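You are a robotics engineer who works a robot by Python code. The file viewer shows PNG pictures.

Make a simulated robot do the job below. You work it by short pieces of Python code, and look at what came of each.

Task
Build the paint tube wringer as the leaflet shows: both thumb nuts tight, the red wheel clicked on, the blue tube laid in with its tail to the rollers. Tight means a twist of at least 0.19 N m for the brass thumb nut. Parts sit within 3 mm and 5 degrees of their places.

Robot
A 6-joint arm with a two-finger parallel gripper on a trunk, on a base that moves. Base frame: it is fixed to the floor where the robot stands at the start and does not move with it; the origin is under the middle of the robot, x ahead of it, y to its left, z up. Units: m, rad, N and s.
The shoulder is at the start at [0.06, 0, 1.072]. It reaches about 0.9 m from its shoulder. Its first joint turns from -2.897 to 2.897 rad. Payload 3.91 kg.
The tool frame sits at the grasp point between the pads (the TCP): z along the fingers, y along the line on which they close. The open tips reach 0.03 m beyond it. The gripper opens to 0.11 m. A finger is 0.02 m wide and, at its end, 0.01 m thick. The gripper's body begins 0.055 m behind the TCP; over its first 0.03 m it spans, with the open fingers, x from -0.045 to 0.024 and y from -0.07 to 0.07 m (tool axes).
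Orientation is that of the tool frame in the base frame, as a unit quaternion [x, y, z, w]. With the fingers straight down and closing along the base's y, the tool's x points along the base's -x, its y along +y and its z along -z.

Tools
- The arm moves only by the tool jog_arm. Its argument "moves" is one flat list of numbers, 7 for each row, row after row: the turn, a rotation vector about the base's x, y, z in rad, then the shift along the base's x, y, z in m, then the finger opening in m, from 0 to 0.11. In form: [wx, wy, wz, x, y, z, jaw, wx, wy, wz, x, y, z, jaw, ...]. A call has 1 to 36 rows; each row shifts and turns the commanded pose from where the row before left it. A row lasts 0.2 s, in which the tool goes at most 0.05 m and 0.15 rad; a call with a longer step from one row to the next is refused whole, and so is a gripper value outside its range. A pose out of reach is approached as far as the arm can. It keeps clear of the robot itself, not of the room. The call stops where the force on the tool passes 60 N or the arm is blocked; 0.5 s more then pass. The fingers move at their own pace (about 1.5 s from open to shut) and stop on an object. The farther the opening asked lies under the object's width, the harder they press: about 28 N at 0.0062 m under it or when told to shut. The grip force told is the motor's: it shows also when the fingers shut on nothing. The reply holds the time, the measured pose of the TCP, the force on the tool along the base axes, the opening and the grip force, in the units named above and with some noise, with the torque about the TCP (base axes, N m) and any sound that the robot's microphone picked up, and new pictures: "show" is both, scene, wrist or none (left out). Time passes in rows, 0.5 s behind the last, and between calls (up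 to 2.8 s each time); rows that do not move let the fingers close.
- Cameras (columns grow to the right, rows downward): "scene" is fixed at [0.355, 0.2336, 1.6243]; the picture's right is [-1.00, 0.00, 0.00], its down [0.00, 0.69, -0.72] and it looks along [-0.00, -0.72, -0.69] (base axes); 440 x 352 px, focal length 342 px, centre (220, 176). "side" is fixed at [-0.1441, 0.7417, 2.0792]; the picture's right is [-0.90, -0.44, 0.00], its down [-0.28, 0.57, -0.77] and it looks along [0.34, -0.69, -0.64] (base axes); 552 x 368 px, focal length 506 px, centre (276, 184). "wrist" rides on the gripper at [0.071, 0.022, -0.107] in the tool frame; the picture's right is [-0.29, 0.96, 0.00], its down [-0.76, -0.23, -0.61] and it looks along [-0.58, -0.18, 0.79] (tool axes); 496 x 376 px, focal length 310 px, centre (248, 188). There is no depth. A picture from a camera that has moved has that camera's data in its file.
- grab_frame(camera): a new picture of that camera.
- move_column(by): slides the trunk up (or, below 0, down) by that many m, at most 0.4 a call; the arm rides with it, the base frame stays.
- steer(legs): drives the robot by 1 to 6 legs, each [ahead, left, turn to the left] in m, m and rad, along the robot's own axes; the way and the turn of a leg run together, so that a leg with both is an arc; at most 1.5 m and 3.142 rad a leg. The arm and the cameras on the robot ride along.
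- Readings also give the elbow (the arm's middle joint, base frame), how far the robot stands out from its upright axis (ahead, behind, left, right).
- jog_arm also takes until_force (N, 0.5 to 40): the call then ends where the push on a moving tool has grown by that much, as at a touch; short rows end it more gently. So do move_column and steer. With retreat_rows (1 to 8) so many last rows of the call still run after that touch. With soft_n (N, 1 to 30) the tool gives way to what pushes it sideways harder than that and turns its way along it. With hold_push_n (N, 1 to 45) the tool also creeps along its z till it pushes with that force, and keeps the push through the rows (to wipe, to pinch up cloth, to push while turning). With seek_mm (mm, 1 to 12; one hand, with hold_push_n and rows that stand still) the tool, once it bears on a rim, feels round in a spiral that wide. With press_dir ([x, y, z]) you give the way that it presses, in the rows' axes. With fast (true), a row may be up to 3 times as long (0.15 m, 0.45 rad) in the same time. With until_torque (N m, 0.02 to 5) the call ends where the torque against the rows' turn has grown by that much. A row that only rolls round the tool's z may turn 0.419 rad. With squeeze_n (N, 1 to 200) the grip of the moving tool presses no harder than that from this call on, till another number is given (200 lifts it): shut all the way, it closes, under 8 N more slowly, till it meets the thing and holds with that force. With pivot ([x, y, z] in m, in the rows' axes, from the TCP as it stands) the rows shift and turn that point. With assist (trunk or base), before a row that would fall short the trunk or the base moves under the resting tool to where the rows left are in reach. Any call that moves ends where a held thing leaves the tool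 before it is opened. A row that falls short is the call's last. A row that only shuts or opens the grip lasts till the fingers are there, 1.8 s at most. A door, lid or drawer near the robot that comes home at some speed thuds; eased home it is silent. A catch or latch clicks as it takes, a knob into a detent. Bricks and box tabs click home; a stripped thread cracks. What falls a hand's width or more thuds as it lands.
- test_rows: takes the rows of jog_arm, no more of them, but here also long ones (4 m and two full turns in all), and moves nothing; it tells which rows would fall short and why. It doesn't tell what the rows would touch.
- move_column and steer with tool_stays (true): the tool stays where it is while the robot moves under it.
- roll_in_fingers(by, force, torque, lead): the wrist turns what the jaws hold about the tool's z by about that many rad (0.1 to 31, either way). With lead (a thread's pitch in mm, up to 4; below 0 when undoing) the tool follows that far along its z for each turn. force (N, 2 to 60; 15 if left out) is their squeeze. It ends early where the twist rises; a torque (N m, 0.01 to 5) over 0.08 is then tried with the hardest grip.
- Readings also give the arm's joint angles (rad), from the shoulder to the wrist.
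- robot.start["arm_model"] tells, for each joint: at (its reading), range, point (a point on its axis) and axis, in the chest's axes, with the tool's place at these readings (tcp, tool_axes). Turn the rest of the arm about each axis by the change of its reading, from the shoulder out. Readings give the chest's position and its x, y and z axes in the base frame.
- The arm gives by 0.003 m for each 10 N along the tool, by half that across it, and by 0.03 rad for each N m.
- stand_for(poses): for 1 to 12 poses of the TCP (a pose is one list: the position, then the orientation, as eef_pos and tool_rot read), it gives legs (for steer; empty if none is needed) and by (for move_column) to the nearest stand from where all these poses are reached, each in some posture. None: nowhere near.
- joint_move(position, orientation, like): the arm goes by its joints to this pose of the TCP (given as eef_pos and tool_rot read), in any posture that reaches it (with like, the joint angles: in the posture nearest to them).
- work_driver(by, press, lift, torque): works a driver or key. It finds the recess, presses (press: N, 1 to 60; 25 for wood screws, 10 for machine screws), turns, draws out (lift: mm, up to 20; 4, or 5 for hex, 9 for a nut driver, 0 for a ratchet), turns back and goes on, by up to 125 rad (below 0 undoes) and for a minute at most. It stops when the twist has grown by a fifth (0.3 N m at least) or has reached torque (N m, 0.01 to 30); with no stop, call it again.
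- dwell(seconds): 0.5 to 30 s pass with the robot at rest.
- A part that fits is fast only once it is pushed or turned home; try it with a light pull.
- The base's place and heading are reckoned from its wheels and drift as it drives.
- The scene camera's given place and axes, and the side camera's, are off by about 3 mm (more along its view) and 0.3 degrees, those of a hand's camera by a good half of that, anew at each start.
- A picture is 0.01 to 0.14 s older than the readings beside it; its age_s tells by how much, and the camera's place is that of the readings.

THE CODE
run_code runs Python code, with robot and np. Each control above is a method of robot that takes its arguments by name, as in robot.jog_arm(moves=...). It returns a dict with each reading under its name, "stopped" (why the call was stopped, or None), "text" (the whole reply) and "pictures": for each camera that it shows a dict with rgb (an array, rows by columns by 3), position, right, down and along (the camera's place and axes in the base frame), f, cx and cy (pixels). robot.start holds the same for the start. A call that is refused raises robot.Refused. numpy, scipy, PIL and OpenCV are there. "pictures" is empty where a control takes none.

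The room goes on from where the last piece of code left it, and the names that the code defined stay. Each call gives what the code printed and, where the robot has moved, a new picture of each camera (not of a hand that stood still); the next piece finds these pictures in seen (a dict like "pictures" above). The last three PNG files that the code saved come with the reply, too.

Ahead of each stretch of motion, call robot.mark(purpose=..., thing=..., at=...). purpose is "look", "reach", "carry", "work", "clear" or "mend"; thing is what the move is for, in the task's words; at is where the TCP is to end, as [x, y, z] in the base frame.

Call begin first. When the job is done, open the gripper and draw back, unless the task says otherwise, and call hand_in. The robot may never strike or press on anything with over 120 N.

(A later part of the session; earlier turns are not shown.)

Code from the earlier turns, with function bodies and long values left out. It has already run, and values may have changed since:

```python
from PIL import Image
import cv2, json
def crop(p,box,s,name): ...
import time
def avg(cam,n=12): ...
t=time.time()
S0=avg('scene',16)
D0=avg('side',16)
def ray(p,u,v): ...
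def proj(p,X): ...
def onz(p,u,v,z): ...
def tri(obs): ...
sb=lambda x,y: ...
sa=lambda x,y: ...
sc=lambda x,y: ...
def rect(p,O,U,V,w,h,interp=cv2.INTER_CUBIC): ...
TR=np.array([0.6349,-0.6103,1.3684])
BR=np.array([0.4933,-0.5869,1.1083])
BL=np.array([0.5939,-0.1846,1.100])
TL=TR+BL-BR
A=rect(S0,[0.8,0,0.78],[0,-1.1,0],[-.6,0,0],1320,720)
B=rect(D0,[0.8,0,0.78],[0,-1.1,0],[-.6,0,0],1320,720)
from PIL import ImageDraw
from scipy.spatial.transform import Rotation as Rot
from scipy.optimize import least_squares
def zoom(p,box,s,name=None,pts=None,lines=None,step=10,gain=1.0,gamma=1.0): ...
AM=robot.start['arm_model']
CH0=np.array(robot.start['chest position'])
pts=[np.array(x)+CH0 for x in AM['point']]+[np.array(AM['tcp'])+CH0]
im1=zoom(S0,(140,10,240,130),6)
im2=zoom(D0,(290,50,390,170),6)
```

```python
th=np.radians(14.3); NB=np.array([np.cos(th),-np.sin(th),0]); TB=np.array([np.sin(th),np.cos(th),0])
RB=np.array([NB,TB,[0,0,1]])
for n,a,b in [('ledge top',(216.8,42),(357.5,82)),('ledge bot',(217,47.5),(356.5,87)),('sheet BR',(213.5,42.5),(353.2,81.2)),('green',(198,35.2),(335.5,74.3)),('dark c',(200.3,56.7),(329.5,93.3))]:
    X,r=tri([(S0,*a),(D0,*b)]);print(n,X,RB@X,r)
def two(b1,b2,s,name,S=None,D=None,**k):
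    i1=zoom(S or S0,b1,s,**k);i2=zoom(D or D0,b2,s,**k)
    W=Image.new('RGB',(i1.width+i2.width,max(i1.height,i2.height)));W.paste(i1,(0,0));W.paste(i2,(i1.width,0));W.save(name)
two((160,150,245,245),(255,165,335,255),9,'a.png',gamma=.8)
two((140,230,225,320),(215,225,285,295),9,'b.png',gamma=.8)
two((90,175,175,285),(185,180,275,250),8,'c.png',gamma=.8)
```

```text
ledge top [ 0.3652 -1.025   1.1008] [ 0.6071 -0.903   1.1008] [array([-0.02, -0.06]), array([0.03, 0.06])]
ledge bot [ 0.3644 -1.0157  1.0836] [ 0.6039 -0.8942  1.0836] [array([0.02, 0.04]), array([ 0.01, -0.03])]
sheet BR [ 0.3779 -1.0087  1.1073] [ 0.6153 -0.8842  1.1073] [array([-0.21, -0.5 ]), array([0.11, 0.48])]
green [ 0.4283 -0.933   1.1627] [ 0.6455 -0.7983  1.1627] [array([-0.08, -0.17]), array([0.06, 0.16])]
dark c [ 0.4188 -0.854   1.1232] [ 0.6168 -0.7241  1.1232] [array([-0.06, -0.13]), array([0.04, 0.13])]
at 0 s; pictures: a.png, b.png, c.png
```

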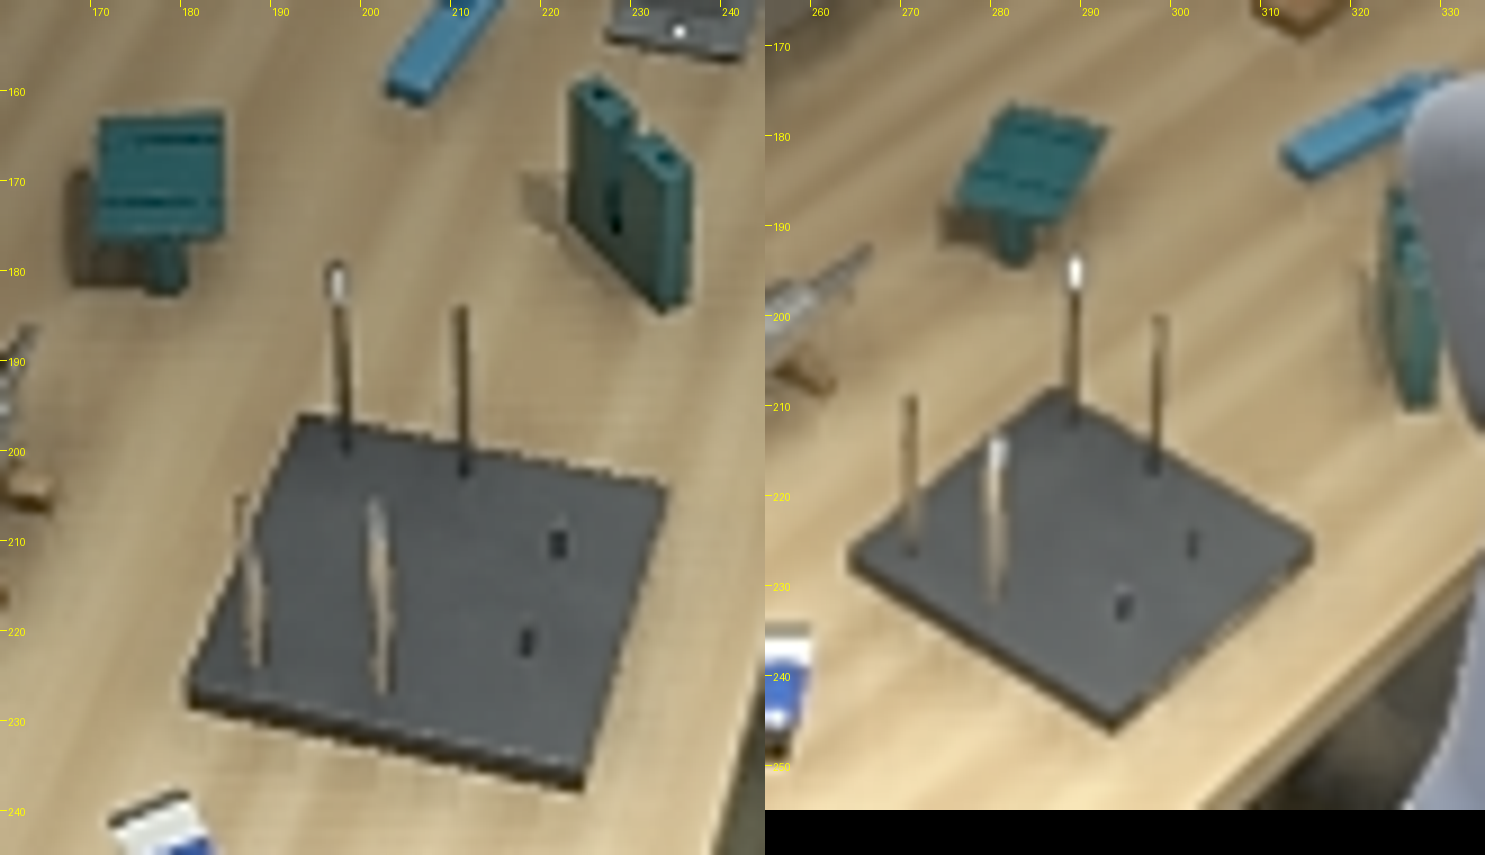

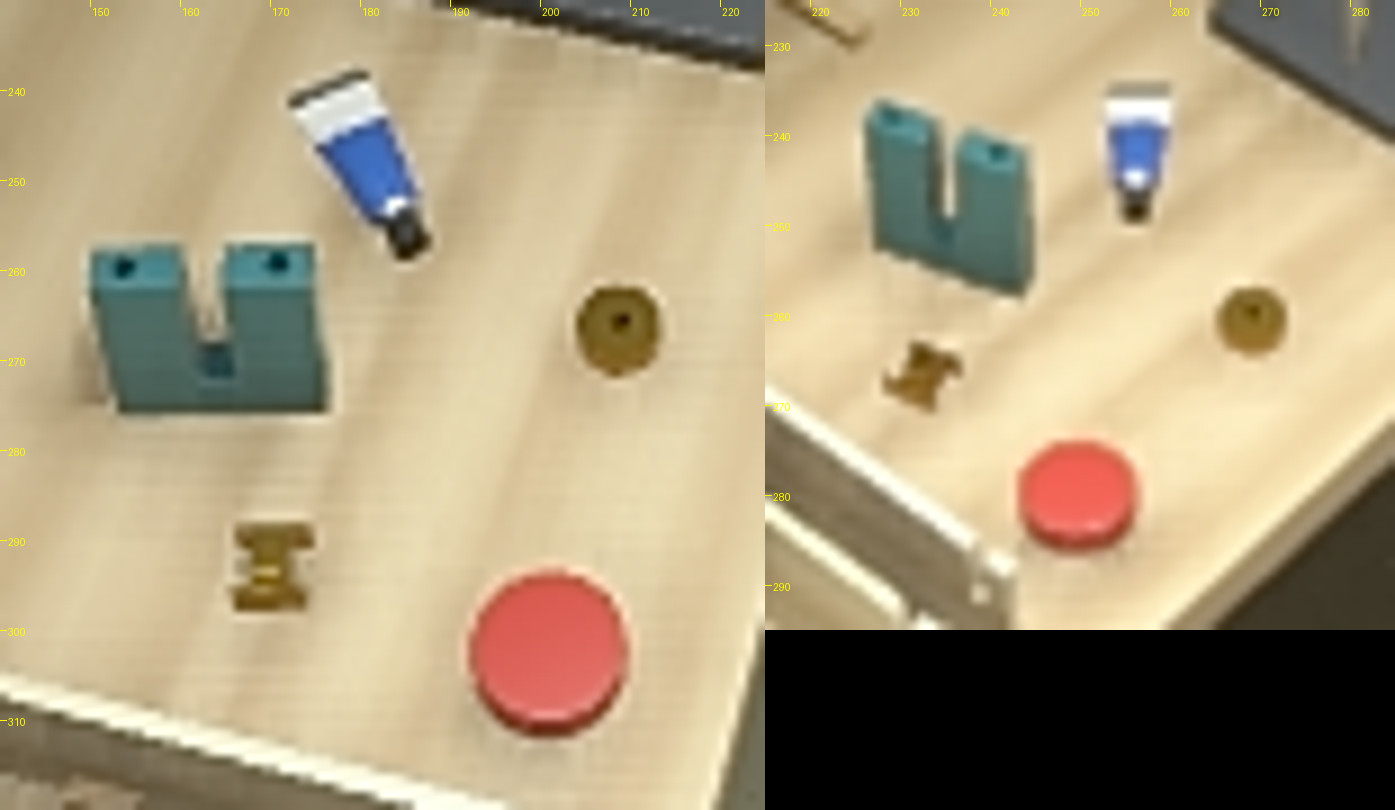

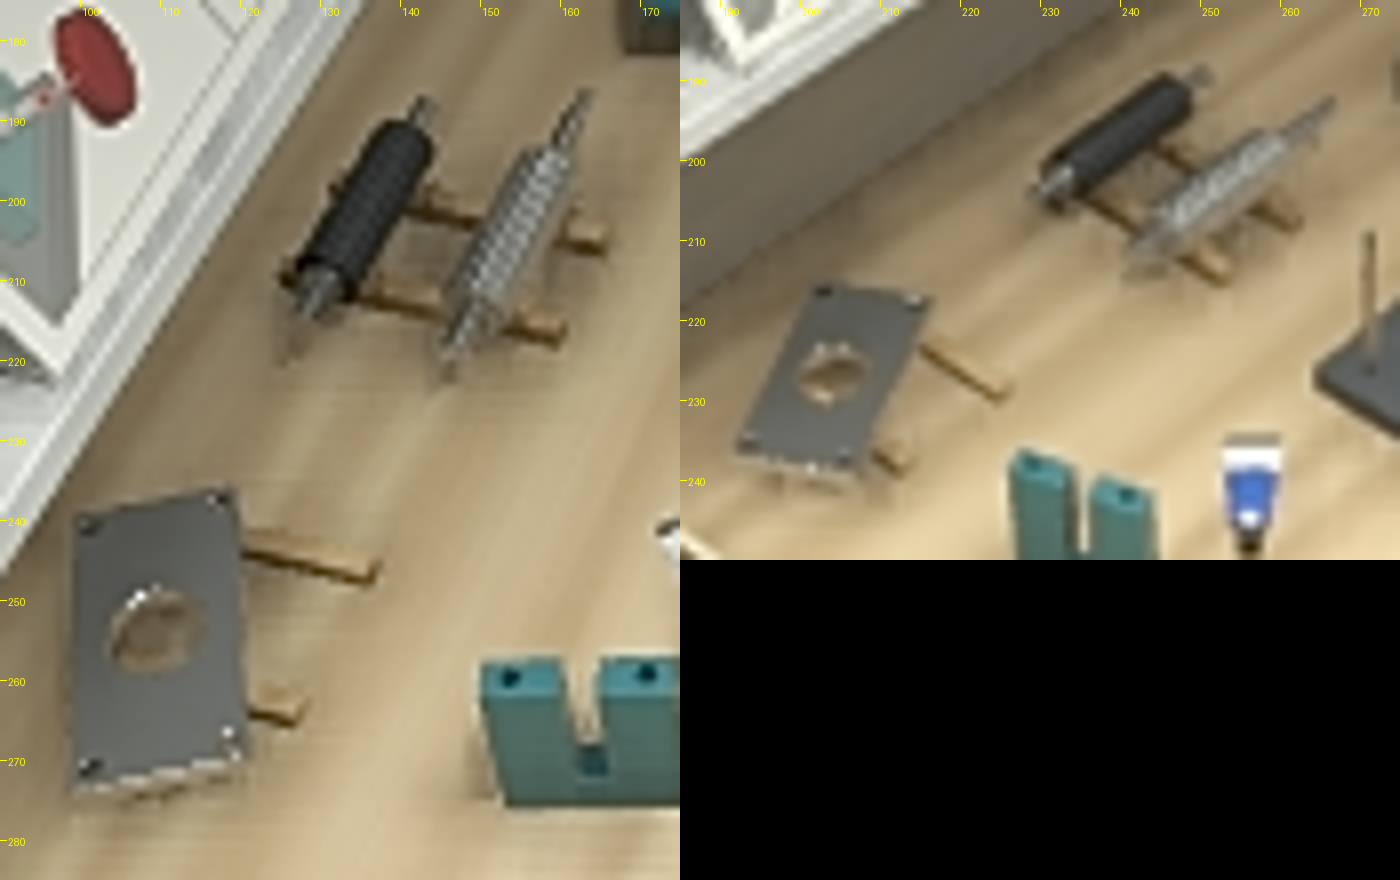

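```python
a1=lambda x,y:(S0,160+x/9,150+y/9); a2=lambda x,y:(D0,255+(x-765)/9,165+y/9)
b1=lambda x,y:(S0,140+x/9,230+y/9); b2=lambda x,y:(D0,215+(x-765)/9,225+y/9)
c1=lambda x,y:(S0,90+x/8,175+y/8); c2=lambda x,y:(D0,185+(x-680)/8,180+y/8)
OBS0={'BRtop':[a1(337,263),a2(1076,255)],'BRbot':[a1(346,453),a2(1072,426)],'FRtop':[a1(461,307),a2(1161,316)],'FRbot':[a1(464,475),a2(1153,472)],
'FLtop':[a1(376,500),a2(998,437)],'FLbot':[a1(384,694),a2(994,603)],'BLtop':[a1(240,495),a2(910,396)],'BLbot':[a1(258,666),a2(909,555)],
'pinR':[a1(558,556),a2(1192,556)],'pinL':[a1(526,654),a2(1123,616)],
'chA h1':[b1(124,267),b2(890,116)],'chA h2':[b1(278,262),b2(997,152)],'chA b1':[b1(118,414),b2(874,248)],'chA b2':[b1(329,411),b2(1023,297)],
'chB b':[a1(665,313),a2(1405,408)],
'tray1':[a1(99,119),a2(1009,103)],'tray2':[a1(223,113),a2(1109,128)],'tray3':[a1(92,235),a2(956,196)],'trayleg':[a1(165,295),a2(1013,266)],
'tube tail':[b1(328,88),b2(1139,89)],'tube cap':[b1(410,243),b2(1136,210)],'nut1':[b1(621,321),b2(1253,312)],'wheel':[b1(548,646),b2(1078,487)],'sp1':[b1(271,566),b2(922,376)],
'blkL':[c1(309,312),c2(1042,196)],'blkR':[c1(427,104),c2(1205,72)],'stL':[c1(452,350),c2(1136,250)],'stR':[c1(587,94),c2(1333,102)],
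'pl1':[c1(87,527),c2(824,291)],'pl2':[c1(220,499),c2(917,303)],'pl3':[c1(230,740),c2(844,455)],'pl4':[c1(90,767),c2(751,444)],'plc':[c1(157,630),c2(833,373)]}
F0={}
for n,o in OBS0.items():
    X,r=tri(o);F0[n]=X;print(n,X,RB@X,r)
for n,uv in [('nut2',(173.2,138.4)),('sp2',(218.3,130.4))]:
    F0[n]=onz(S0,*uv,0.783);print(n,F0[n],RB@F0[n])
for n,o in [('chB h1',a1(599,94)),('chB h2',a1(665,158))]:
    F0[n]=onz(*o,0.84);print(n,F0[n],RB@F0[n])
for uv in [(270.3,123.5),(217.3,329)]:
    X=onz(S0,*uv,0.777);print(X,RB@X)
# kinematics
Q0=np.array(AM['at']);PT=np.array(AM['point']);AX=np.array(AM['axis']);RNG=np.array(AM['range'])
def fk(q):
    R=np.eye(3);t=np.zeros(3);js=[]
    for i in range(7):
        js.append(R@PT[i]+t)
        if i==2: continue
        Ri=Rot.from_rotvec(AX[i]/np.linalg.norm(AX[i])*(q[i]-Q0[i])).as_matrix()
        t=R@(PT[i]-Ri@PT[i])+t;R=R@Ri
    return R@np.array(AM['tcp'])+t,R@np.array(AM['tool_axes']).T,np.array(js)
IDX=[0,1,3,4,5,6]
def ik(p,R,q0):
    def f(x):
        q=np.zeros(7);q[IDX]=x;pp,RR,_=fk(q)
        return np.r_[pp-p,.2*Rot.from_matrix(RR@R.T).as_rotvec()]
    s=least_squares(f,np.clip(np.array(q0)[IDX],RNG[IDX,0]+1e-3,RNG[IDX,1]-1e-3),bounds=(RNG[IDX,0],RNG[IDX,1]))
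    q=np.zeros(7);q[IDX]=s.x;return q,np.linalg.norm(s.fun)
print(fk(Q0))
```

```text
BRtop [ 0.4236 -0.5192  0.8838] [ 0.5387 -0.3985  0.8838] [array([-0.  , -0.02]), array([0.01, 0.03])]
BRbot [ 0.4245 -0.5198  0.7876] [ 0.5398 -0.3988  0.7876] [array([ 0.06, -0.39]), array([-0.15,  0.33])]
FRtop [ 0.3809 -0.5069  0.8763] [ 0.4943 -0.3971  0.8763] [array([ 0.03, -0.38]), array([-0.11,  0.32])]
FRbot [ 0.3812 -0.5051  0.7921] [ 0.4941 -0.3953  0.7921] [array([ 0.06, -0.4 ]), array([-0.15,  0.34])]
FLtop [ 0.4065 -0.4131  0.881 ] [ 0.496  -0.2999  0.881 ] [array([-0.05,  0.26]), array([ 0.12, -0.17])]
FLbot [ 0.4061 -0.4062  0.7938] [ 0.4939 -0.2933  0.7938] [array([ 0.18, -0.66]), array([-0.32,  0.49])]
BLtop [ 0.4509 -0.424   0.8734] [ 0.5416 -0.2995  0.8734] [array([ 0.06, -0.29]), array([-0.11,  0.24])]
BLbot [ 0.4499 -0.4196  0.7906] [ 0.5396 -0.2954  0.7906] [array([ 0.1 , -0.35]), array([-0.17,  0.28])]
pinR [ 0.3474 -0.4681  0.7912] [ 0.4523 -0.3678  0.7912] [array([ 0.09, -0.48]), array([-0.2 ,  0.39])]
pinL [ 0.3584 -0.4253  0.7908] [ 0.4524 -0.3236  0.7908] [array([ 0.14, -0.58]), array([-0.27,  0.45])]
chA h1 [ 0.5266 -0.2571  0.8484] [ 0.5738 -0.1191  0.8484] [array([ 0.15, -0.28]), array([-0.17,  0.18])]
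chA h2 [ 0.4825 -0.2599  0.8467] [ 0.5317 -0.1327  0.8467] [array([ 0.15, -0.32]), array([-0.19,  0.21])]
chA b1 [ 0.5376 -0.2535  0.7735] [ 0.5836 -0.1129  0.7735] [array([ 0.31, -0.51]), array([-0.35,  0.3 ])]
chA b2 [ 0.4724 -0.2534  0.7769] [ 0.5204 -0.1289  0.7769] [array([ 0.43, -0.81]), array([-0.53,  0.48])]
chB b [ 0.3058 -0.595   0.7839] [ 0.4433 -0.501   0.7839] [array([ 0.03, -0.38]), array([-0.12,  0.35])]
tray1 [ 0.5285 -0.6758  0.8107] [ 0.679  -0.5243  0.8107] [array([-0.  , -0.16]), array([-0.03,  0.15])]
tray2 [ 0.4788 -0.6737  0.8157] [ 0.6304 -0.5345  0.8157] [array([-0.  , -0.18]), array([-0.03,  0.17])]
tray3 [ 0.5262 -0.6184  0.8015] [ 0.6627 -0.4693  0.8015] [array([-0.  , -0.03]), array([0.01, 0.04])]
trayleg [ 0.5016 -0.6242  0.7646] [ 0.6403 -0.4809  0.7646] [array([ 0.03, -0.36]), array([-0.12,  0.32])]
tube tail [ 0.484  -0.3713  0.7769] [ 0.5607 -0.2402  0.7769] [array([ 0.17, -0.45]), array([-0.25,  0.32])]
tube cap [ 0.4517 -0.3078  0.7831] [ 0.5137 -0.1867  0.7831] [array([ 0.22, -0.52]), array([-0.31,  0.35])]
nut1 [ 0.3841 -0.2744  0.7918] [ 0.4399 -0.1711  0.7918] [array([ 0.21, -0.53]), array([-0.3 ,  0.35])]
wheel [ 0.4019 -0.1693  0.7951] [ 0.4312 -0.0648  0.7951] [array([ 0.39, -0.71]), array([-0.47,  0.4 ])]
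sp1 [ 0.4843 -0.1993  0.7826] [ 0.5185 -0.0735  0.7826] [array([ 0.32, -0.52]), array([-0.36,  0.29])]
blkL [ 0.6408 -0.4565  0.793 ] [ 0.7337 -0.284   0.793 ] [array([ 0.04, -0.11]), array([-0.05,  0.1 ])]
blkR [ 0.6104 -0.5628  0.8004] [ 0.7305 -0.3946  0.8004] [array([ 0.02, -0.12]), array([-0.03,  0.11])]
stL [ 0.5804 -0.437   0.7968] [ 0.6704 -0.2801  0.7968] [array([ 0.29, -0.8 ]), array([-0.42,  0.57])]
stR [ 0.5443 -0.57    0.7999] [ 0.6682 -0.4179  0.7999] [array([ 0.04, -0.33]), array([-0.11,  0.28])]
pl1 [ 0.7086 -0.3672  0.7776] [ 0.7773 -0.1808  0.7776] [array([ 0.32, -0.47]), array([-0.34,  0.29])]
pl2 [ 0.6579 -0.3706  0.7891] [ 0.7291 -0.1966  0.7891] [array([ 0.12, -0.21]), array([-0.13,  0.15])]
pl3 [ 0.6283 -0.2626  0.8018] [ 0.6737 -0.0993  0.8018] [array([ 0.28, -0.38]), array([-0.29,  0.21])]
pl4 [ 0.6792 -0.2623  0.7858] [ 0.7229 -0.0864  0.7858] [array([ 0.45, -0.51]), array([-0.42,  0.26])]
plc [ 0.6679 -0.314   0.7894] [ 0.7248 -0.1393  0.7894] [array([ 0.22, -0.3 ]), array([-0.22,  0.19])]
nut2 [ 0.5406 -0.8544  0.783 ] [ 0.7349 -0.6944  0.783 ]
sp2 [ 0.3604 -0.9076  0.783 ] [ 0.5734 -0.7905  0.783 ]
chB h1 [ 0.331  -0.6563  0.84  ] [ 0.4829 -0.5542  0.84  ]
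chB h2 [ 0.3067 -0.6198  0.84  ] [ 0.4503 -0.5249  0.84  ]
[ 0.1399 -0.9643  0.777 ] [ 0.3738 -0.8999  0.777 ]
[ 0.3611 -0.107   0.777 ] [ 0.3764 -0.0144  0.777 ]
(array([ 0.0324, -0.4051,  0.0543]), array([[-1.    ,  0.0001, -0.0004],
       [ 0.0001,  1.    , -0.0003],
       [ 0.0004, -0.0003, -1.    ]]), array([[ 0.0603,  0.0003, -0.1655],
       [ 0.0604,  0.0004,  0.0001],
       [ 0.0581, -0.033 ,  0.1041],
       [ 0.0548, -0.0826,  0.3558],
       [ 0.0479, -0.1817,  0.3049],
       [ 0.0325, -0.4051,  0.2593],
       [ 0.0325, -0.4051,  0.1893]]))
at 0 s; pictures: none, as the robot has not moved
```

```python
for i in range(4):
    p=robot.grab_frame(camera='wrist')['pictures']['wrist'];print({a:b for a,b in p.items() if a!='rgb'})
R_DOWN=np.diag([-1.,1,-1])
def Rz(d): return Rot.from_euler('z',d,degrees=True).as_matrix()
def Ry(d): return Rot.from_euler('y',d,degrees=True).as_matrix()
def Rx(d): return Rot.from_euler('x',d,degrees=True).as_matrix()
def RT(psi,tilt=0): return Rz(psi)@Ry(-tilt)@R_DOWN     # bench axes; tilt>0: wrist leans to camera side
def clear(js):
    out=9
    for A,B,r0,r1 in [(js[5],js[4],.04,.05),(js[4],js[3],.055,.06),(js[5],js[6],.04,.035)]:
        for t in np.linspace(0,1,20):
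            X=A+(B-A)*t;r=r0+(r1-r0)*t
            d=np.hypot(max(0,.602+max(0,X[2]-1.11)*.5-X[0]),max(0,1.083-X[2]))-r
            out=min(out,d)
    return out
def chk(pb,Rb,chest,q0=(0,.6,0,1.2,0,1.3,0)):
    q,e=ik(RB.T@np.array(pb)-chest,RB.T@Rb,q0)
    js=(fk(q)[2]+chest)@RB.T
    return np.round(q,2),round(e,4),round(clear(js),3)
chest=RB.T@np.array([0.09,-0.435,0.80]);print(chest)
for n,pb,Rb in [('view',(.38,-.46,1.0),RT(-20,15)),('chB',(.467,-.54,.84),RT(-42,15)),('chA',(.553,-.126,.84),RT(14,15)),('place',(.517,-.398,.96),RT(0,15)),
 ('steel',(.662,-.335,.815),Ry(-20)@RT(90)),('steel',(.662,-.335,.815),Ry(-20)@RT(-90)),('black',(.725,-.339,.815),Ry(-20)@RT(90)),('blackv',(.732,-.339,.815),RT(90)),('plate',(.725,-.139,.81),RT(-62)),('nut2',(.735,-.694,.808),RT(-25)),
 ('sp2',(.573,-.79,.81),RT(-40)),('tray',(.647,-.5,.82),RT(14,15)),('wheel',(.42,-.065,.81),RT(30,45)),('wheelon',(.517,-.47,.83),RT(90,45)),('nutBR',(.539,-.398,.91),RT(0)),('tube',(.537,-.21,.808),RT(-48))]:
    print(n,*chk(pb,Rb,chest))
```

```text
{'position': array([-0.038 , -0.3839,  1.2308]), 'right': array([0.2899, 0.957 , 0.0015]), 'down': array([ 0.7595, -0.231 ,  0.6082]), 'along': array([ 0.5824, -0.1752, -0.7938]), 'f': 309.5, 'cx': 248.0, 'cy': 188.0, 'age_s': 0.025}
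{'position': array([-0.038 , -0.3839,  1.2308]), 'right': array([0.2899, 0.957 , 0.0015]), 'down': array([ 0.7595, -0.231 ,  0.6082]), 'along': array([ 0.5824, -0.1752, -0.7938]), 'f': 309.5, 'cx': 248.0, 'cy': 188.0, 'age_s': 0.025}
{'position': array([-0.038 , -0.3839,  1.2308]), 'right': array([0.2899, 0.957 , 0.0015]), 'down': array([ 0.7595, -0.231 ,  0.6082]), 'along': array([ 0.5824, -0.1752, -0.7938]), 'f': 309.5, 'cx': 248.0, 'cy': 188.0, 'age_s': 0.025}
{'position': array([-0.038 , -0.3839,  1.2308]), 'right': array([0.2899, 0.957 , 0.0015]), 'down': array([ 0.7595, -0.231 ,  0.6082]), 'along': array([ 0.5824, -0.1752, -0.7938]), 'f': 309.5, 'cx': 248.0, 'cy': 188.0, 'age_s': 0.025}
[-0.0202 -0.4438  0.8   ]
view [ 0.37 -0.34  0.    1.63 -0.06  1.6   0.22] 0.0 0.23
chB [ 0.55  0.03  0.    1.84 -0.13  1.04  0.49] 0.0 0.14
chA [-0.42  0.45  0.    1.35 -0.12  1.11  0.47] 0.0 0.07
place [ 0.18  0.02  0.    1.48 -0.02  1.38  0.07] 0.0 0.085
steel [ 0.06  0.48  0.    1.4  -0.08  0.92 -1.34] 0.0 0.034
steel [ 0.06  0.48  0.    1.4  -0.08  0.92  1.8 ] 0.0 0.034
black [ 0.09  0.63  0.    1.16 -0.06  1.   -1.39] 0.0 0.019
blackv [ 0.11  0.85  0.    0.75  0.    1.53 -1.43] 0.0 0.012
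plate [-0.2   1.07  0.    0.38  0.    1.7   1.54] 0.0 0.028
nut2 [ 0.69  1.1   0.    0.32  0.    1.72 -0.  ] 0.0 0.03
sp2 [ 0.97  0.77  0.    0.91  0.    1.46 -0.02] 0.0 0.034
tray [ 0.46  0.48  0.    1.36  0.13  1.07 -0.5 ] 0.0 0.024
wheel [-0.84  0.22  0.    1.92 -0.95  0.49  1.31] 0.0 0.284
wheelon [ 0.74  0.43  0.    1.57  0.68  1.57 -2.21] 0.0 0.097
nutBR [0.19 0.24 0.   1.38 0.   1.52 0.06] 0.0 0.023
tube [-0.24  0.44  0.    1.43  0.    1.27  1.33] 0.0 0.056
at 0 s; pictures: none, as the robot has not moved
```

```python
from scipy.spatial.transform import Slerp
LAST=dict(robot.start); JAW=0.11; LOG=[]
def cur(r=None):
    r=r or LAST
    return RB@np.array(r['eef_pos']),RB@Rot.from_quat(r['tool_rot']).as_matrix()
def ang(R):
    e=Rot.from_matrix(R@R_DOWN.T).as_euler('ZYX',degrees=True);return np.round([e[0],-e[1],e[2]],2)
def rep(r,full=False):
    global LAST
    LAST=r;LOG.append({k:v for k,v in r.items() if k!='pictures'})
    p,R=cur(r)
    known={'stopped','text','clock','eef_pos','tool_rot','force','torque','opening','grip_force','joint angles','elbow','trunk travel left (down, up)','robot x, y, heading','stands out','chest position','chest axes','pictures'}
    print('t',r['clock'],'p',p,'ang',ang(R),'F',np.round(RB@r['force'],1),'T',np.round(RB@r['torque'],2),'open',r['opening'],'grip',r['grip_force'],'stop',r['stopped'],{k:v for k,v in r.items() if k not in known})
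    if full: print(r['text'])
    return r
def mark(purpose,thing,pb): robot.mark(purpose=purpose,thing=thing,at=[float(x) for x in RB.T@np.array(pb,float)])
def plan(wps,jaw=None,v=0.035,w=0.12,blend=0.03,start=None):
    # wps: list of (p,R) in bench axes. rounded corners, eased ends. returns poses per row
    p0,R0=start or cur()
    ps=[p0]+[np.array(a[0],float) for a in wps];Rs=[R0]
    for a in wps: Rs.append(a[1] if a[1] is not None else Rs[-1])
    seg=[max(np.linalg.norm(ps[i+1]-ps[i])/v,np.linalg.norm(Rot.from_matrix(Rs[i+1]@Rs[i].T).as_rotvec())/w,1e-3) for i in range(len(wps))]
    T=np.r_[0,np.cumsum(seg)];sl=Slerp(T,Rot.from_matrix(Rs));ps=np.array(ps)
    lin=lambda t:np.array([np.interp(t,T,ps[:,k]) for k in range(3)])
    def pos(t):
        for i in range(1,len(wps)):
            h=min(blend/v,seg[i-1]*.45,seg[i]*.45)
            if h>0 and abs(t-T[i])<h:
                s=(t-T[i]+h)/(2*h);return (1-s)**2*lin(T[i]-h)+2*s*(1-s)*ps[i]+s*s*lin(T[i]+h)
        return lin(t)
    n=1
    while True:
        wt=np.array([min(1,(i+1)/2.5,(n-i)/2.5) for i in range(n)])
        if wt.sum()>=T[-1]:break
        n+=1
    ts=np.minimum(np.cumsum(wt)/wt.sum()*T[-1],T[-1])
    return [(p0,R0)]+[(pos(t),sl(t).as_matrix()) for t in ts]
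def rows_of(poses,jaw):
    rows=[]
    for (pa,Ra),(pb,Rb) in zip(poses[:-1],poses[1:]):
        rows.append(list(RB.T@Rot.from_matrix(Rb@Ra.T).as_rotvec())+list(RB.T@(pb-pa))+[jaw])
    return rows
def send(rows,**kw):
    return rep(robot.jog_arm(moves=[float(x) for r in rows for x in r],**kw))
def go(wps,jaw=None,v=0.035,w=0.12,blend=0.03,start=None,**kw):
    global JAW,CMD
    if jaw is not None: JAW=jaw
    poses=plan(wps,v=v,w=w,blend=blend,start=start);rows=rows_of(poses,JAW);CMD=poses[-1]
    assert len(rows)<=36,len(rows)
    return send(rows,**kw)
stand=np.array([0.09,-0.435,0])
tgt=np.array([.41,-.47,1.01])
mark('reach','teal side cheek',tgt)
sh=RB@np.array([.06,0,0])
wp=[(sh+[.36*np.cos(np.radians(-45)),.36*np.sin(np.radians(-45)),1.07],RT(0,5)),(tgt-stand,RT(-15,10))]
print(robot.test_rows(moves=[float(x) for r in rows_of(plan(wp),.11) for x in r])['text'])
r=go(wp,jaw=0.11,v=0.04,blend=.1)
d=RB.T@stand
r=rep(robot.steer(legs=[[float(d[0]),float(d[1]),0.0]]),True)
```

```text
every row is in reach
t 3.2 p [ 0.3203 -0.0334  1.0084] ang [-14.98   9.91  -0.26] F [-0.3  0.2  0.5] T [-0.02 -0.01  0.01] open 0.1098 grip 0.2 stop None {"joints allow a turn about the tool's z of": [2.793, -2.967]}
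t 5.9 p [ 0.4053 -0.4556  1.0087] ang [-14.99   9.88  -0.15] F [-0.3  0.4  0.3] T [-0.01 -0.03  0.04] open 0.1098 grip 0.0 stop None {}
clock: 5.9
eef_pos: [0.2802, -0.5416, 1.0087]
tool_rot: [0.252, 0.964, -0.023, 0.083]
force: [-0.2, 0.5, 0.3]
torque: [-0.02, -0.03, 0.04]
opening: 0.1098
grip_force: 0.0
joint angles: [0.424, 0.03, 0.0, 2.185, -0.023, 0.754, 0.101]
elbow: [0.023, -0.4227, 1.4357]
trunk travel left (down, up): [-0.512, 0.078]
robot x, y, heading: [-0.0179, -0.4315, 0.002]
stands out: [0.346, 0.296, 0.296, 0.296]
chest position: [-0.0216, -0.4299, 1.0717]
chest axes: [[1.0, 0.0016, 0.0], [-0.0016, 1.0, -0.0007], [0.0, 0.0007, 1.0]]
at 6 s; pictures: scene, wrist, side
```

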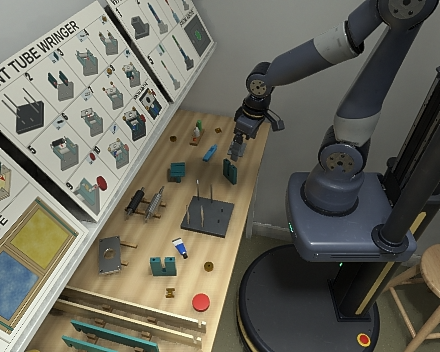

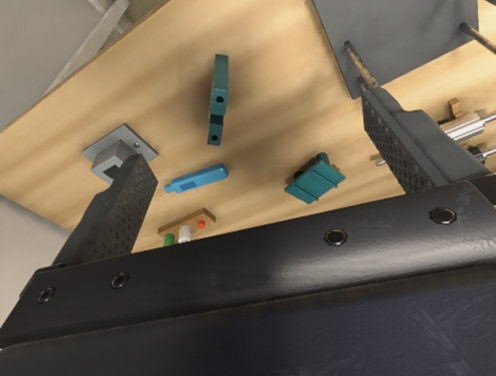

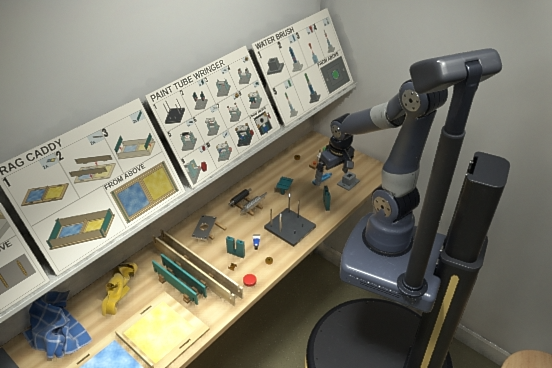

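```python
V={}
def snap(name,n=6):
    p=avg('wrist',n)
    q=dict(p)
    for k in('position','right','down','along'): q[k]=RB@p[k]
    q['tcp'],q['R']=cur();q['opening']=LAST['opening']
    V[name]=q
    Rc=np.array([q['right'],q['down'],q['along']]).T
    print(name,'cam in tool',q['R'].T@(q['position']-q['tcp']),Rot.from_matrix(q['R'].T@Rc).as_rotvec())
    return q
def room(cam,n=8):
    p=avg(cam,n)
    for k in('position','right','down','along'): p[k]=RB@p[k]
    return p
snap('v0')
print({k:v for k,v in seen['scene'].items() if k!='rgb'})
r=rep(robot.move_column(by=-0.27,tool_stays=True),True)
snap('v1')
zoom(V['v1'],(0,0,496,260),3,'a.png',step=20)
```

```text
v0 cam in tool [ 0.0705  0.0205 -0.1059] [-0.4518 -0.6053  1.7887]
{'position': array([0.355 , 0.2336, 1.6243]), 'right': array([-1.    ,  0.0014,  0.    ]), 'down': array([ 0.001 ,  0.6946, -0.7194]), 'along': array([-0.001 , -0.7194, -0.6946]), 'f': 341.9, 'cx': 220.0, 'cy': 176.0, 'age_s': 0.042}
t 10.6 p [ 0.4055 -0.456   1.009 ] ang [-14.99   9.88  -0.15] F [-0.5  0.2 -0.4] T [-0.02  0.    0.01] open 0.1098 grip 0.0 stop None {}
clock: 10.6
eef_pos: [0.2803, -0.542, 1.009]
tool_rot: [0.252, 0.964, -0.023, 0.083]
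force: [-0.4, 0.3, -0.4]
torque: [-0.02, 0.01, 0.01]
opening: 0.1098
grip_force: 0.0
joint angles: [0.424, -0.197, 0.0, 1.508, -0.016, 1.658, 0.084]
elbow: [-0.0507, -0.3876, 1.1563]
trunk travel left (down, up): [-0.242, 0.348]
robot x, y, heading: [-0.0178, -0.4315, 0.002]
stands out: [0.346, 0.296, 0.296, 0.296]
chest position: [-0.0211, -0.4302, 0.8028]
chest axes: [[1.0, 0.0016, 0.0001], [-0.0016, 1.0, -0.0004], [-0.0001, 0.0004, 1.0]]
v1 cam in tool [ 0.0706  0.0205 -0.1059] [-0.4524 -0.6054  1.7886]
at 11 s; pictures: scene, wrist, side, a.png
```

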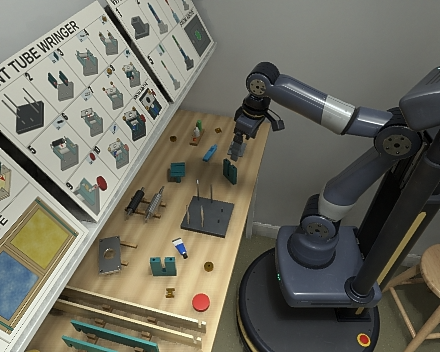

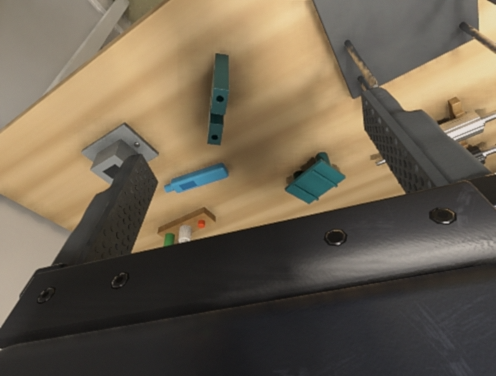

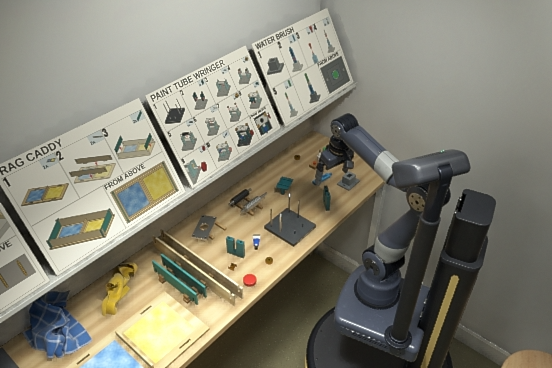

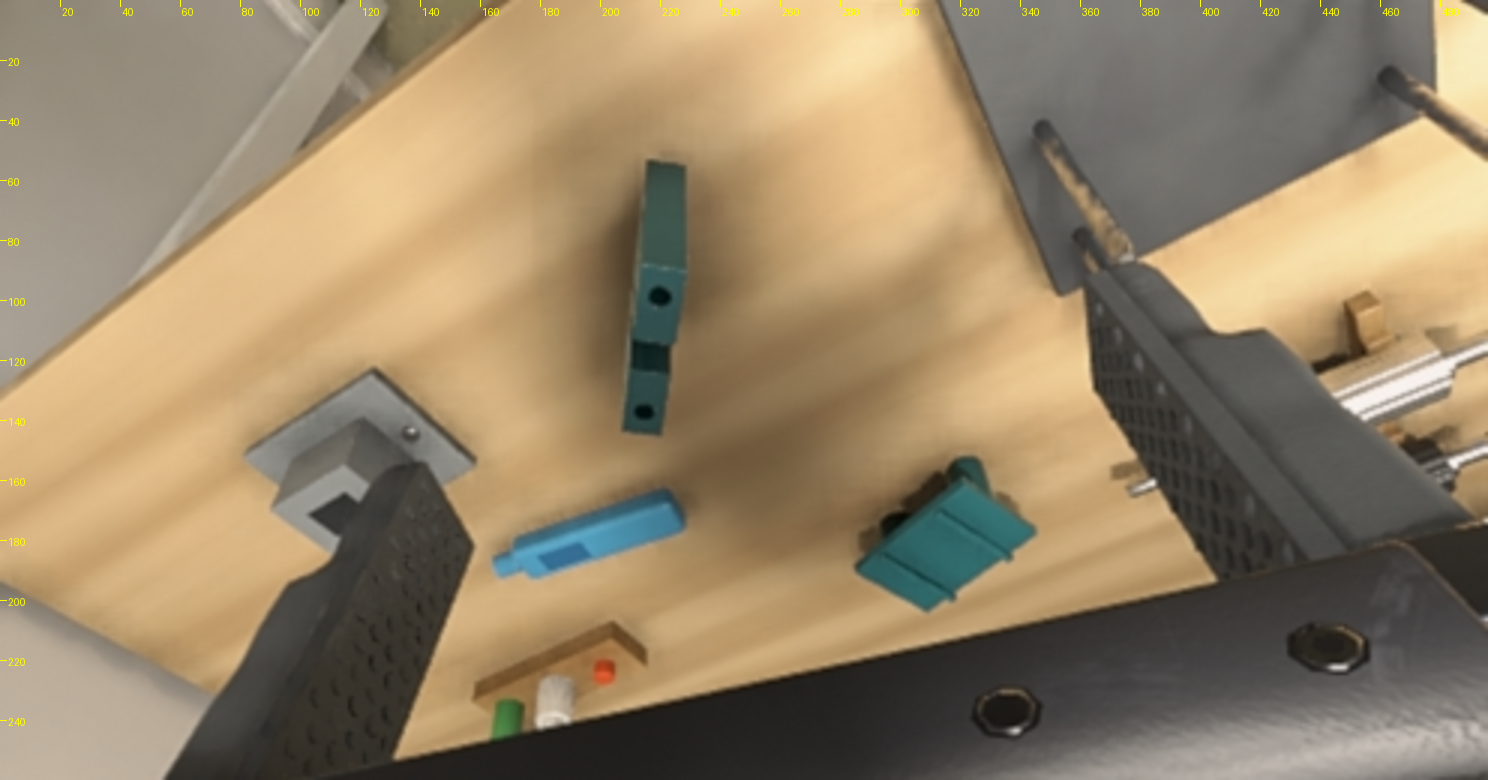

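```python
def benchcam(p):
    q=dict(p)
    for k in('position','right','down','along'): q[k]=RB@p[k]
    return q
SB=benchcam(S0);DB=benchcam(D0)
def multi(items,name):
    ims=[zoom(p,b,s,**k) for p,b,s,k in items]
    W=Image.new('RGB',(sum(i.width for i in ims),max(i.height for i in ims)));x=0
    for i in ims: W.paste(i,(x,0));x+=i.width
    W.save(name)
p=V['v1']
multi([(p,(190,40,250,160),8,dict(gamma=.7)),(p,(270,140,360,215),8,dict(gamma=.7))],'a.png')
zoom(p,(320,0,496,180),7,'b.png',pts=[RB@F0[k] for k in('BRbot','FRbot','FRtop','BLbot','stR')])
for uv in [(220,98.7),(214.8,137.2)]: print(onz(p,*uv,.845))
print(onz(p,222,54,.775), onz(p,221,88.5,.845))
```

```text
[ 0.4493 -0.5045  0.845 ]
[ 0.4825 -0.5345  0.845 ]
[ 0.4411 -0.4972  0.775 ] [ 0.4414 -0.4978  0.845 ]
at 11 s; pictures: a.png, b.png
```

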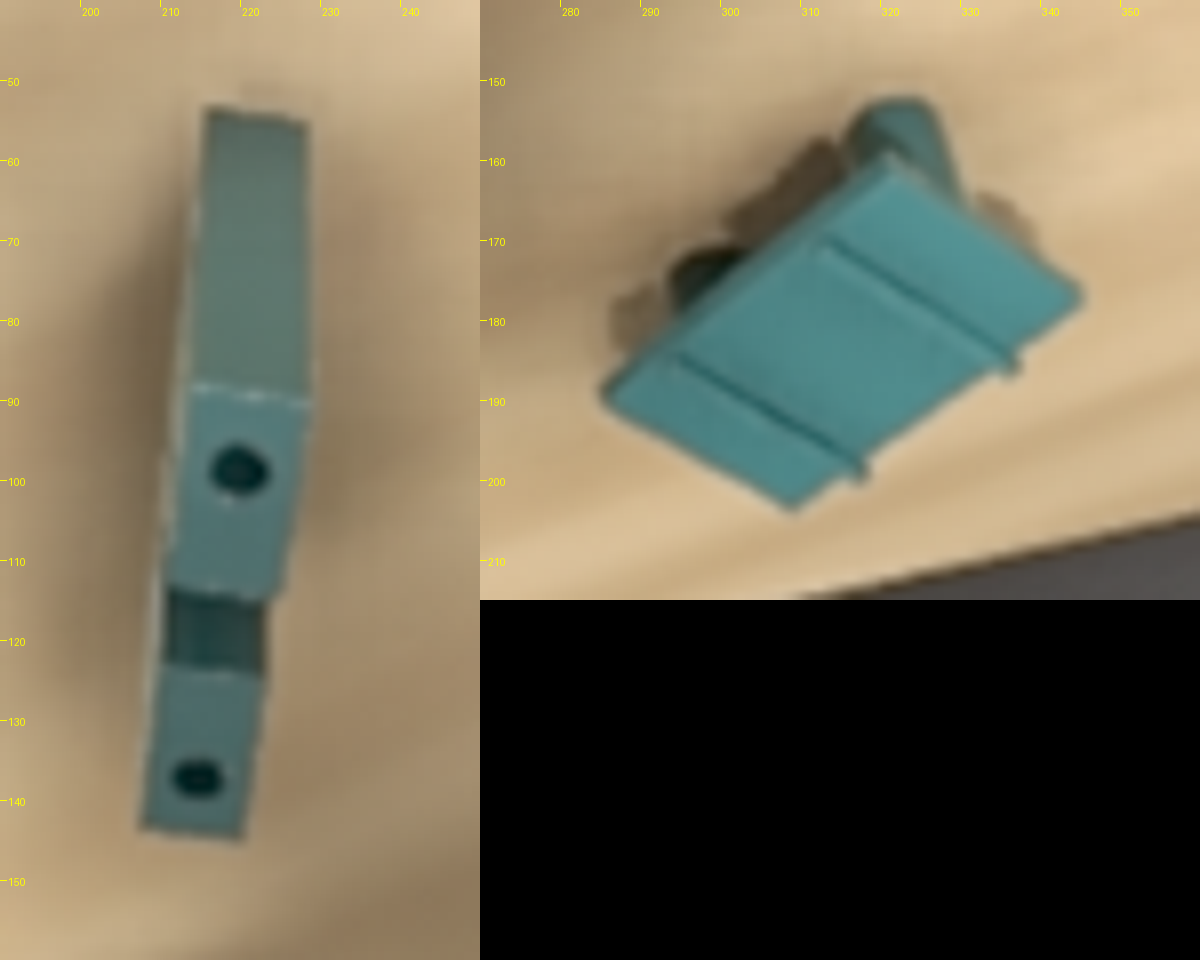

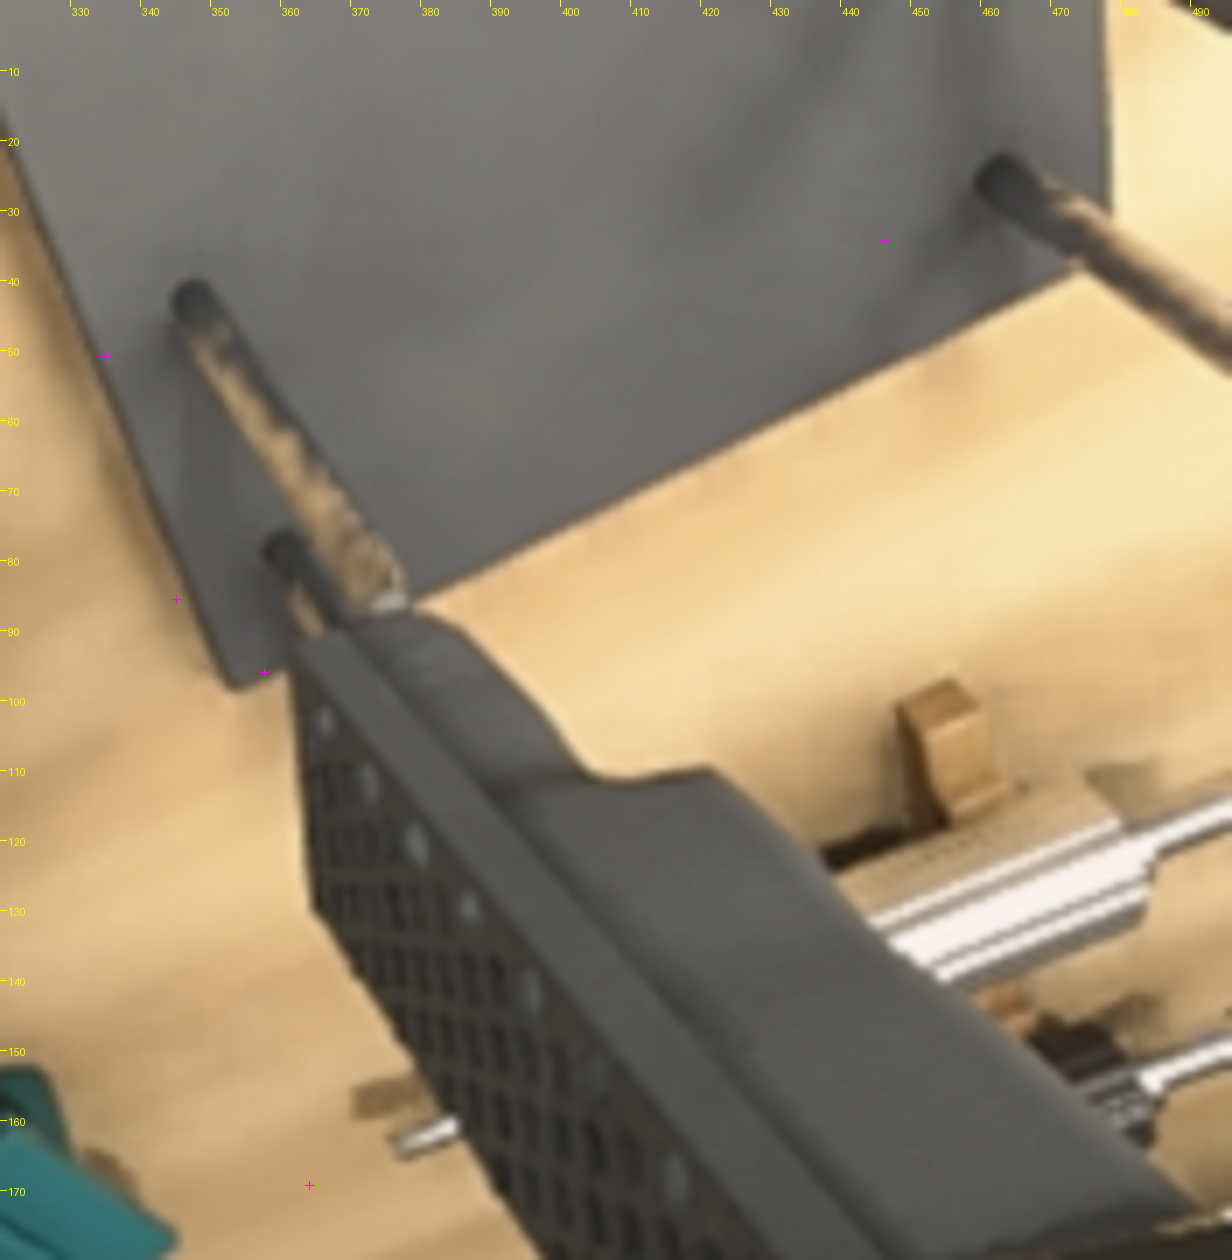

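```python
R=RT(-42,12); c=np.array([.466,-.5195,.833]); g=c-R[:,2]*.016
mark('reach','teal side cheek',g)
r=go([(g-R[:,2]*.055,R)],jaw=0.05,v=0.03)
p=snap('v2')
zoom(p,(0,0,496,260),3,'a.png',step=20)
print(CMD[0])
```

```text
t 12.1 p [ 0.4556 -0.5091  0.9022] ang [-41.87  11.97   0.01] F [-0.7 -0.1  0.1] T [-0.02 -0.03  0.01] open 0.0504 grip 0.1 stop None {"joints allow a turn about the tool's z of": [2.443, -3.491]}
v2 cam in tool [ 0.07    0.0188 -0.106 ] [-0.4501 -0.6072  1.7918]
[ 0.455  -0.5096  0.9024]
at 12 s; pictures: scene, wrist, side, a.png
```

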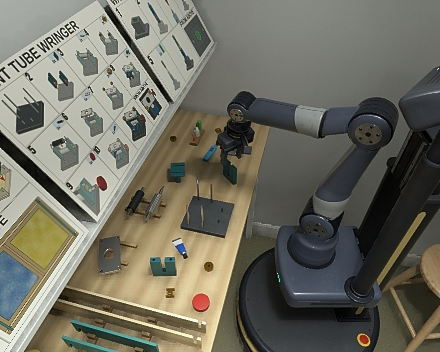

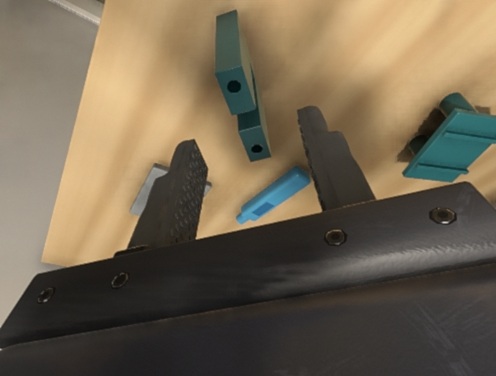

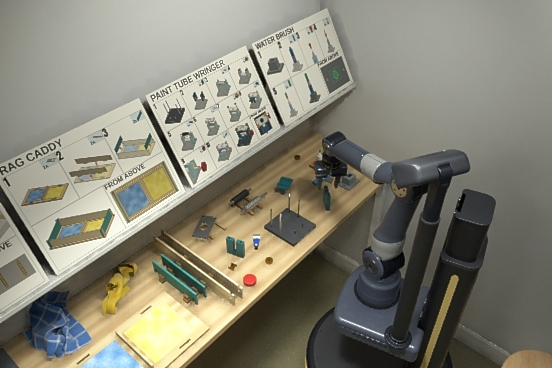

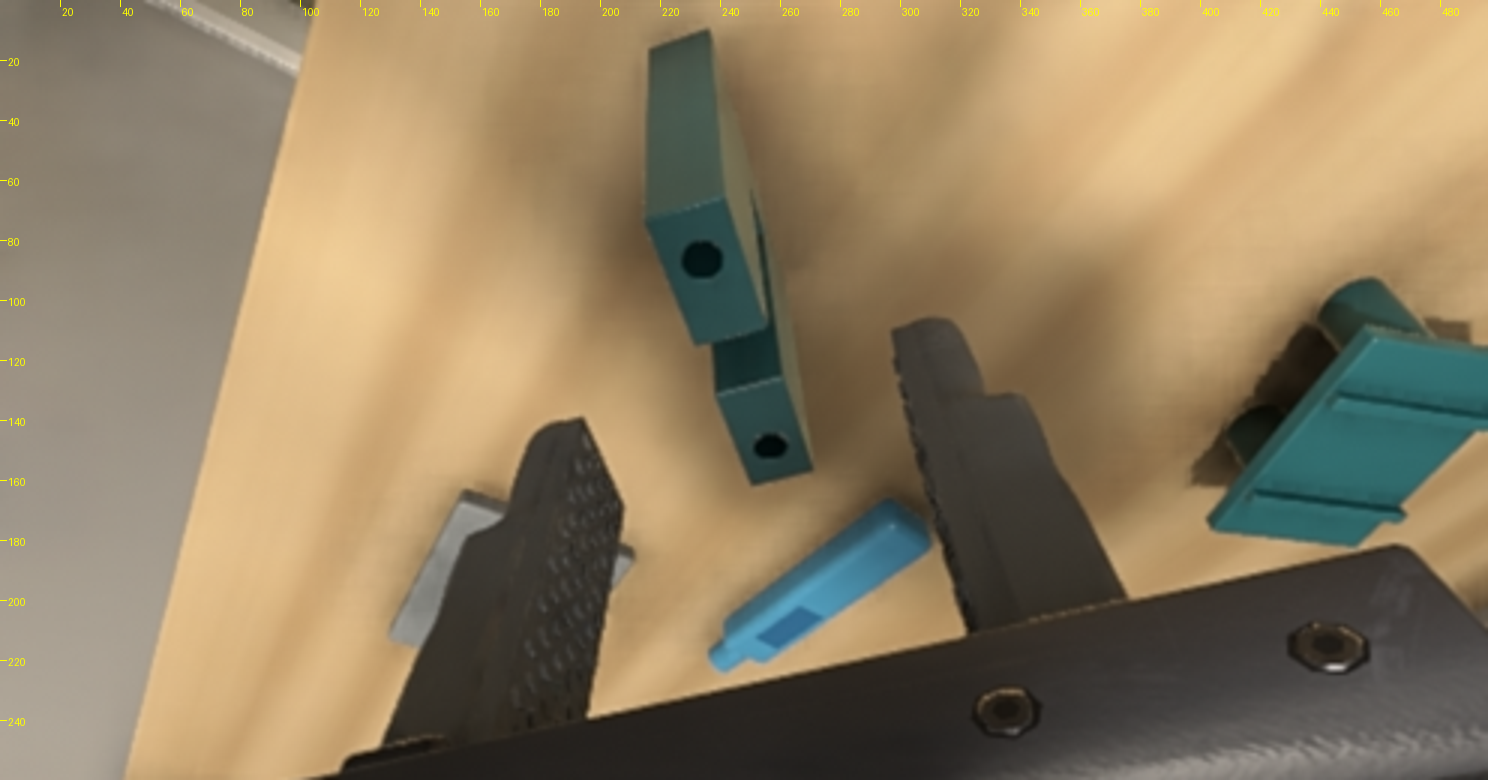

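```python
from scipy.ndimage import map_coordinates, gaussian_filter
def edge_pts(p,uvA,uvB,rng=2.5,n=None,trim=.15,thr=4):
    uvA=np.array(uvA,float);uvB=np.array(uvB,float);L=np.linalg.norm(uvB-uvA);t=(uvB-uvA)/L;nn=np.array([-t[1],t[0]])
    n=n or max(2,int(L*(1-2*trim)/3));out=[]
    s=np.arange(-rng-1,rng+1.01,.125)
    for a in np.linspace(trim,1-trim,n):
        c=uvA+(uvB-uvA)*a;prof=0
        for o in(-1,0,1):
            q=c+o*t+s[:,None]*nn-.5
            prof=prof+np.stack([map_coordinates(p['f64'][...,k],[q[:,1],q[:,0]],order=1,mode='nearest') for k in range(3)],1)/3
        gr=np.linalg.norm(prof[12:]-prof[:-12],axis=1);ss=s[6:-6]
        i=np.argmax(gr)
        if gr[i]<thr or i in(0,len(gr)-1):continue
        m=(abs(ss-ss[i])<=1.0);wt=np.clip(gr[m]-.6*gr[i],0,None)
        out.append(c+nn*(wt@ss[m]/wt.sum()))
    return np.array(out).reshape(-1,2)
def line_res(p,A,B,pts):
    a,b=proj(p,np.array([A,B]));t=(b-a)/np.linalg.norm(b-a);return (pts-a)@np.array([-t[1],t[0]])
def blob(p,uv,r,dark=True):
    g=p['f64'].mean(2);uv=np.array(uv,float)
    yy,xx=np.mgrid[:g.shape[0],:g.shape[1]]+.5
    for it in range(4):
        d=np.hypot(xx-uv[0],yy-uv[1]);m=d<r;bg=np.median(g[(d>=r-1)&(d<r+.5)]);fg=np.percentile(g[m],15 if dark else 85)
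        w=np.clip(((g[m]-bg)/(fg-bg)-.2)/.5,0,1);uv=np.array([w@xx[m],w@yy[m]])/w.sum()
    return uv
h1a=blob(V['v1'],(220,98.7),6);h2a=blob(V['v1'],(214.8,137.2),5);h1b=blob(V['v2'],(234,86.5),10);h2b=blob(V['v2'],(257,149),8.5)
print(h1a,h2a,h1b,h2b)
CT=np.array([.071,.022,-.107]);
def alt(p):
    q=dict(p);q['position']=p['tcp']+p['R']@CT;return q
for f in(lambda x:x,alt):
    A,ra=tri([(f(V['v1']),*h1a),(f(V['v2']),*h1b)]);B,rb=tri([(f(V['v1']),*h2a),(f(V['v2']),*h2b)])
    print(A,B,ra,rb,np.linalg.norm(A-B))
    print(tri([(f(V['v1']),215.5,53.2),(f(V['v2']),216.5,16.2)]),tri([(f(V['v1']),228.5,55.2),(f(V['v2']),237,9.7)]))
def fkb(r):
    p,R,js=fk(np.array(r['joint angles']));C=np.array(r['chest axes']).T
    return RB@(C@p+r['chest position']),RB@C@R,(js@C.T+r['chest position'])@RB.T
for r,n in[(LOG[-3],'v0'),(LOG[-2],'v1'),(LOG[-1],'v2')]:
    print(fkb(r)[0],cur(r)[0],V[n]['position']-V[n]['R']@CT,r['robot x, y, heading'],r['chest position'])
def fingers(p,tcp):
    o=p['opening']/2;L=[]
    for s in(-1,1):
        L.append([tcp+p['R']@np.array(x) for x in[(.01,s*o,-.02),(.01,s*o,.03),(-.01,s*o,.03),(-.01,s*o,-.02)]])
    return L
p=V['v2']
zoom(p,(160,0,380,220),6,'a.png',lines=fingers(p,p['position']-p['R']@CT),gamma=.7)
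```

```text
[220.0345  98.9024] [214.7684 137.429 ] [234.0092  86.6165] [256.9161 149.0304]
[ 0.4418 -0.499   0.862 ] [ 0.472  -0.5264  0.8627] [array([-0.16,  0.77]), array([-0.3 , -1.49])] [array([0.01, 0.06]), array([-0.09, -0.13])] 0.04071680251448779
(array([ 0.4334, -0.5005,  0.7859]), [array([-0.59,  0.83]), array([ 0.29, -1.8 ])]) (array([ 0.4427, -0.4911,  0.7845]), [array([-0.77,  0.94]), array([ 0.54, -2.18])])
[ 0.446  -0.5006  0.8537] [ 0.4774 -0.5289  0.8551] [array([-0.12,  0.55]), array([-0.21, -1.04])] [array([0.11, 0.37]), array([-0.41, -0.54])] 0.04227338580789451
(array([ 0.4362, -0.5008,  0.7776]), [array([-0.25,  0.35]), array([ 0.12, -0.75])]) (array([ 0.4461, -0.4913,  0.7755]), [array([-0.38,  0.45]), array([ 0.25, -1.03])])
[ 0.4058 -0.4556  1.0089] [ 0.4053 -0.4556  1.0087] [ 0.4055 -0.4572  1.0077] [-0.0179, -0.4315, 0.002] [-0.0216, -0.4299, 1.0717]
[ 0.4066 -0.4556  1.0094] [ 0.4055 -0.456   1.009 ] [ 0.4056 -0.4576  1.008 ] [-0.0178, -0.4315, 0.002] [-0.0211, -0.4302, 0.8028]
[ 0.4557 -0.5093  0.9023] [ 0.4556 -0.5091  0.9022] [ 0.4544 -0.5123  0.9015] [-0.0178, -0.4315, 0.002] [-0.0209, -0.4303, 0.8028]
at 12 s; pictures: a.png
```

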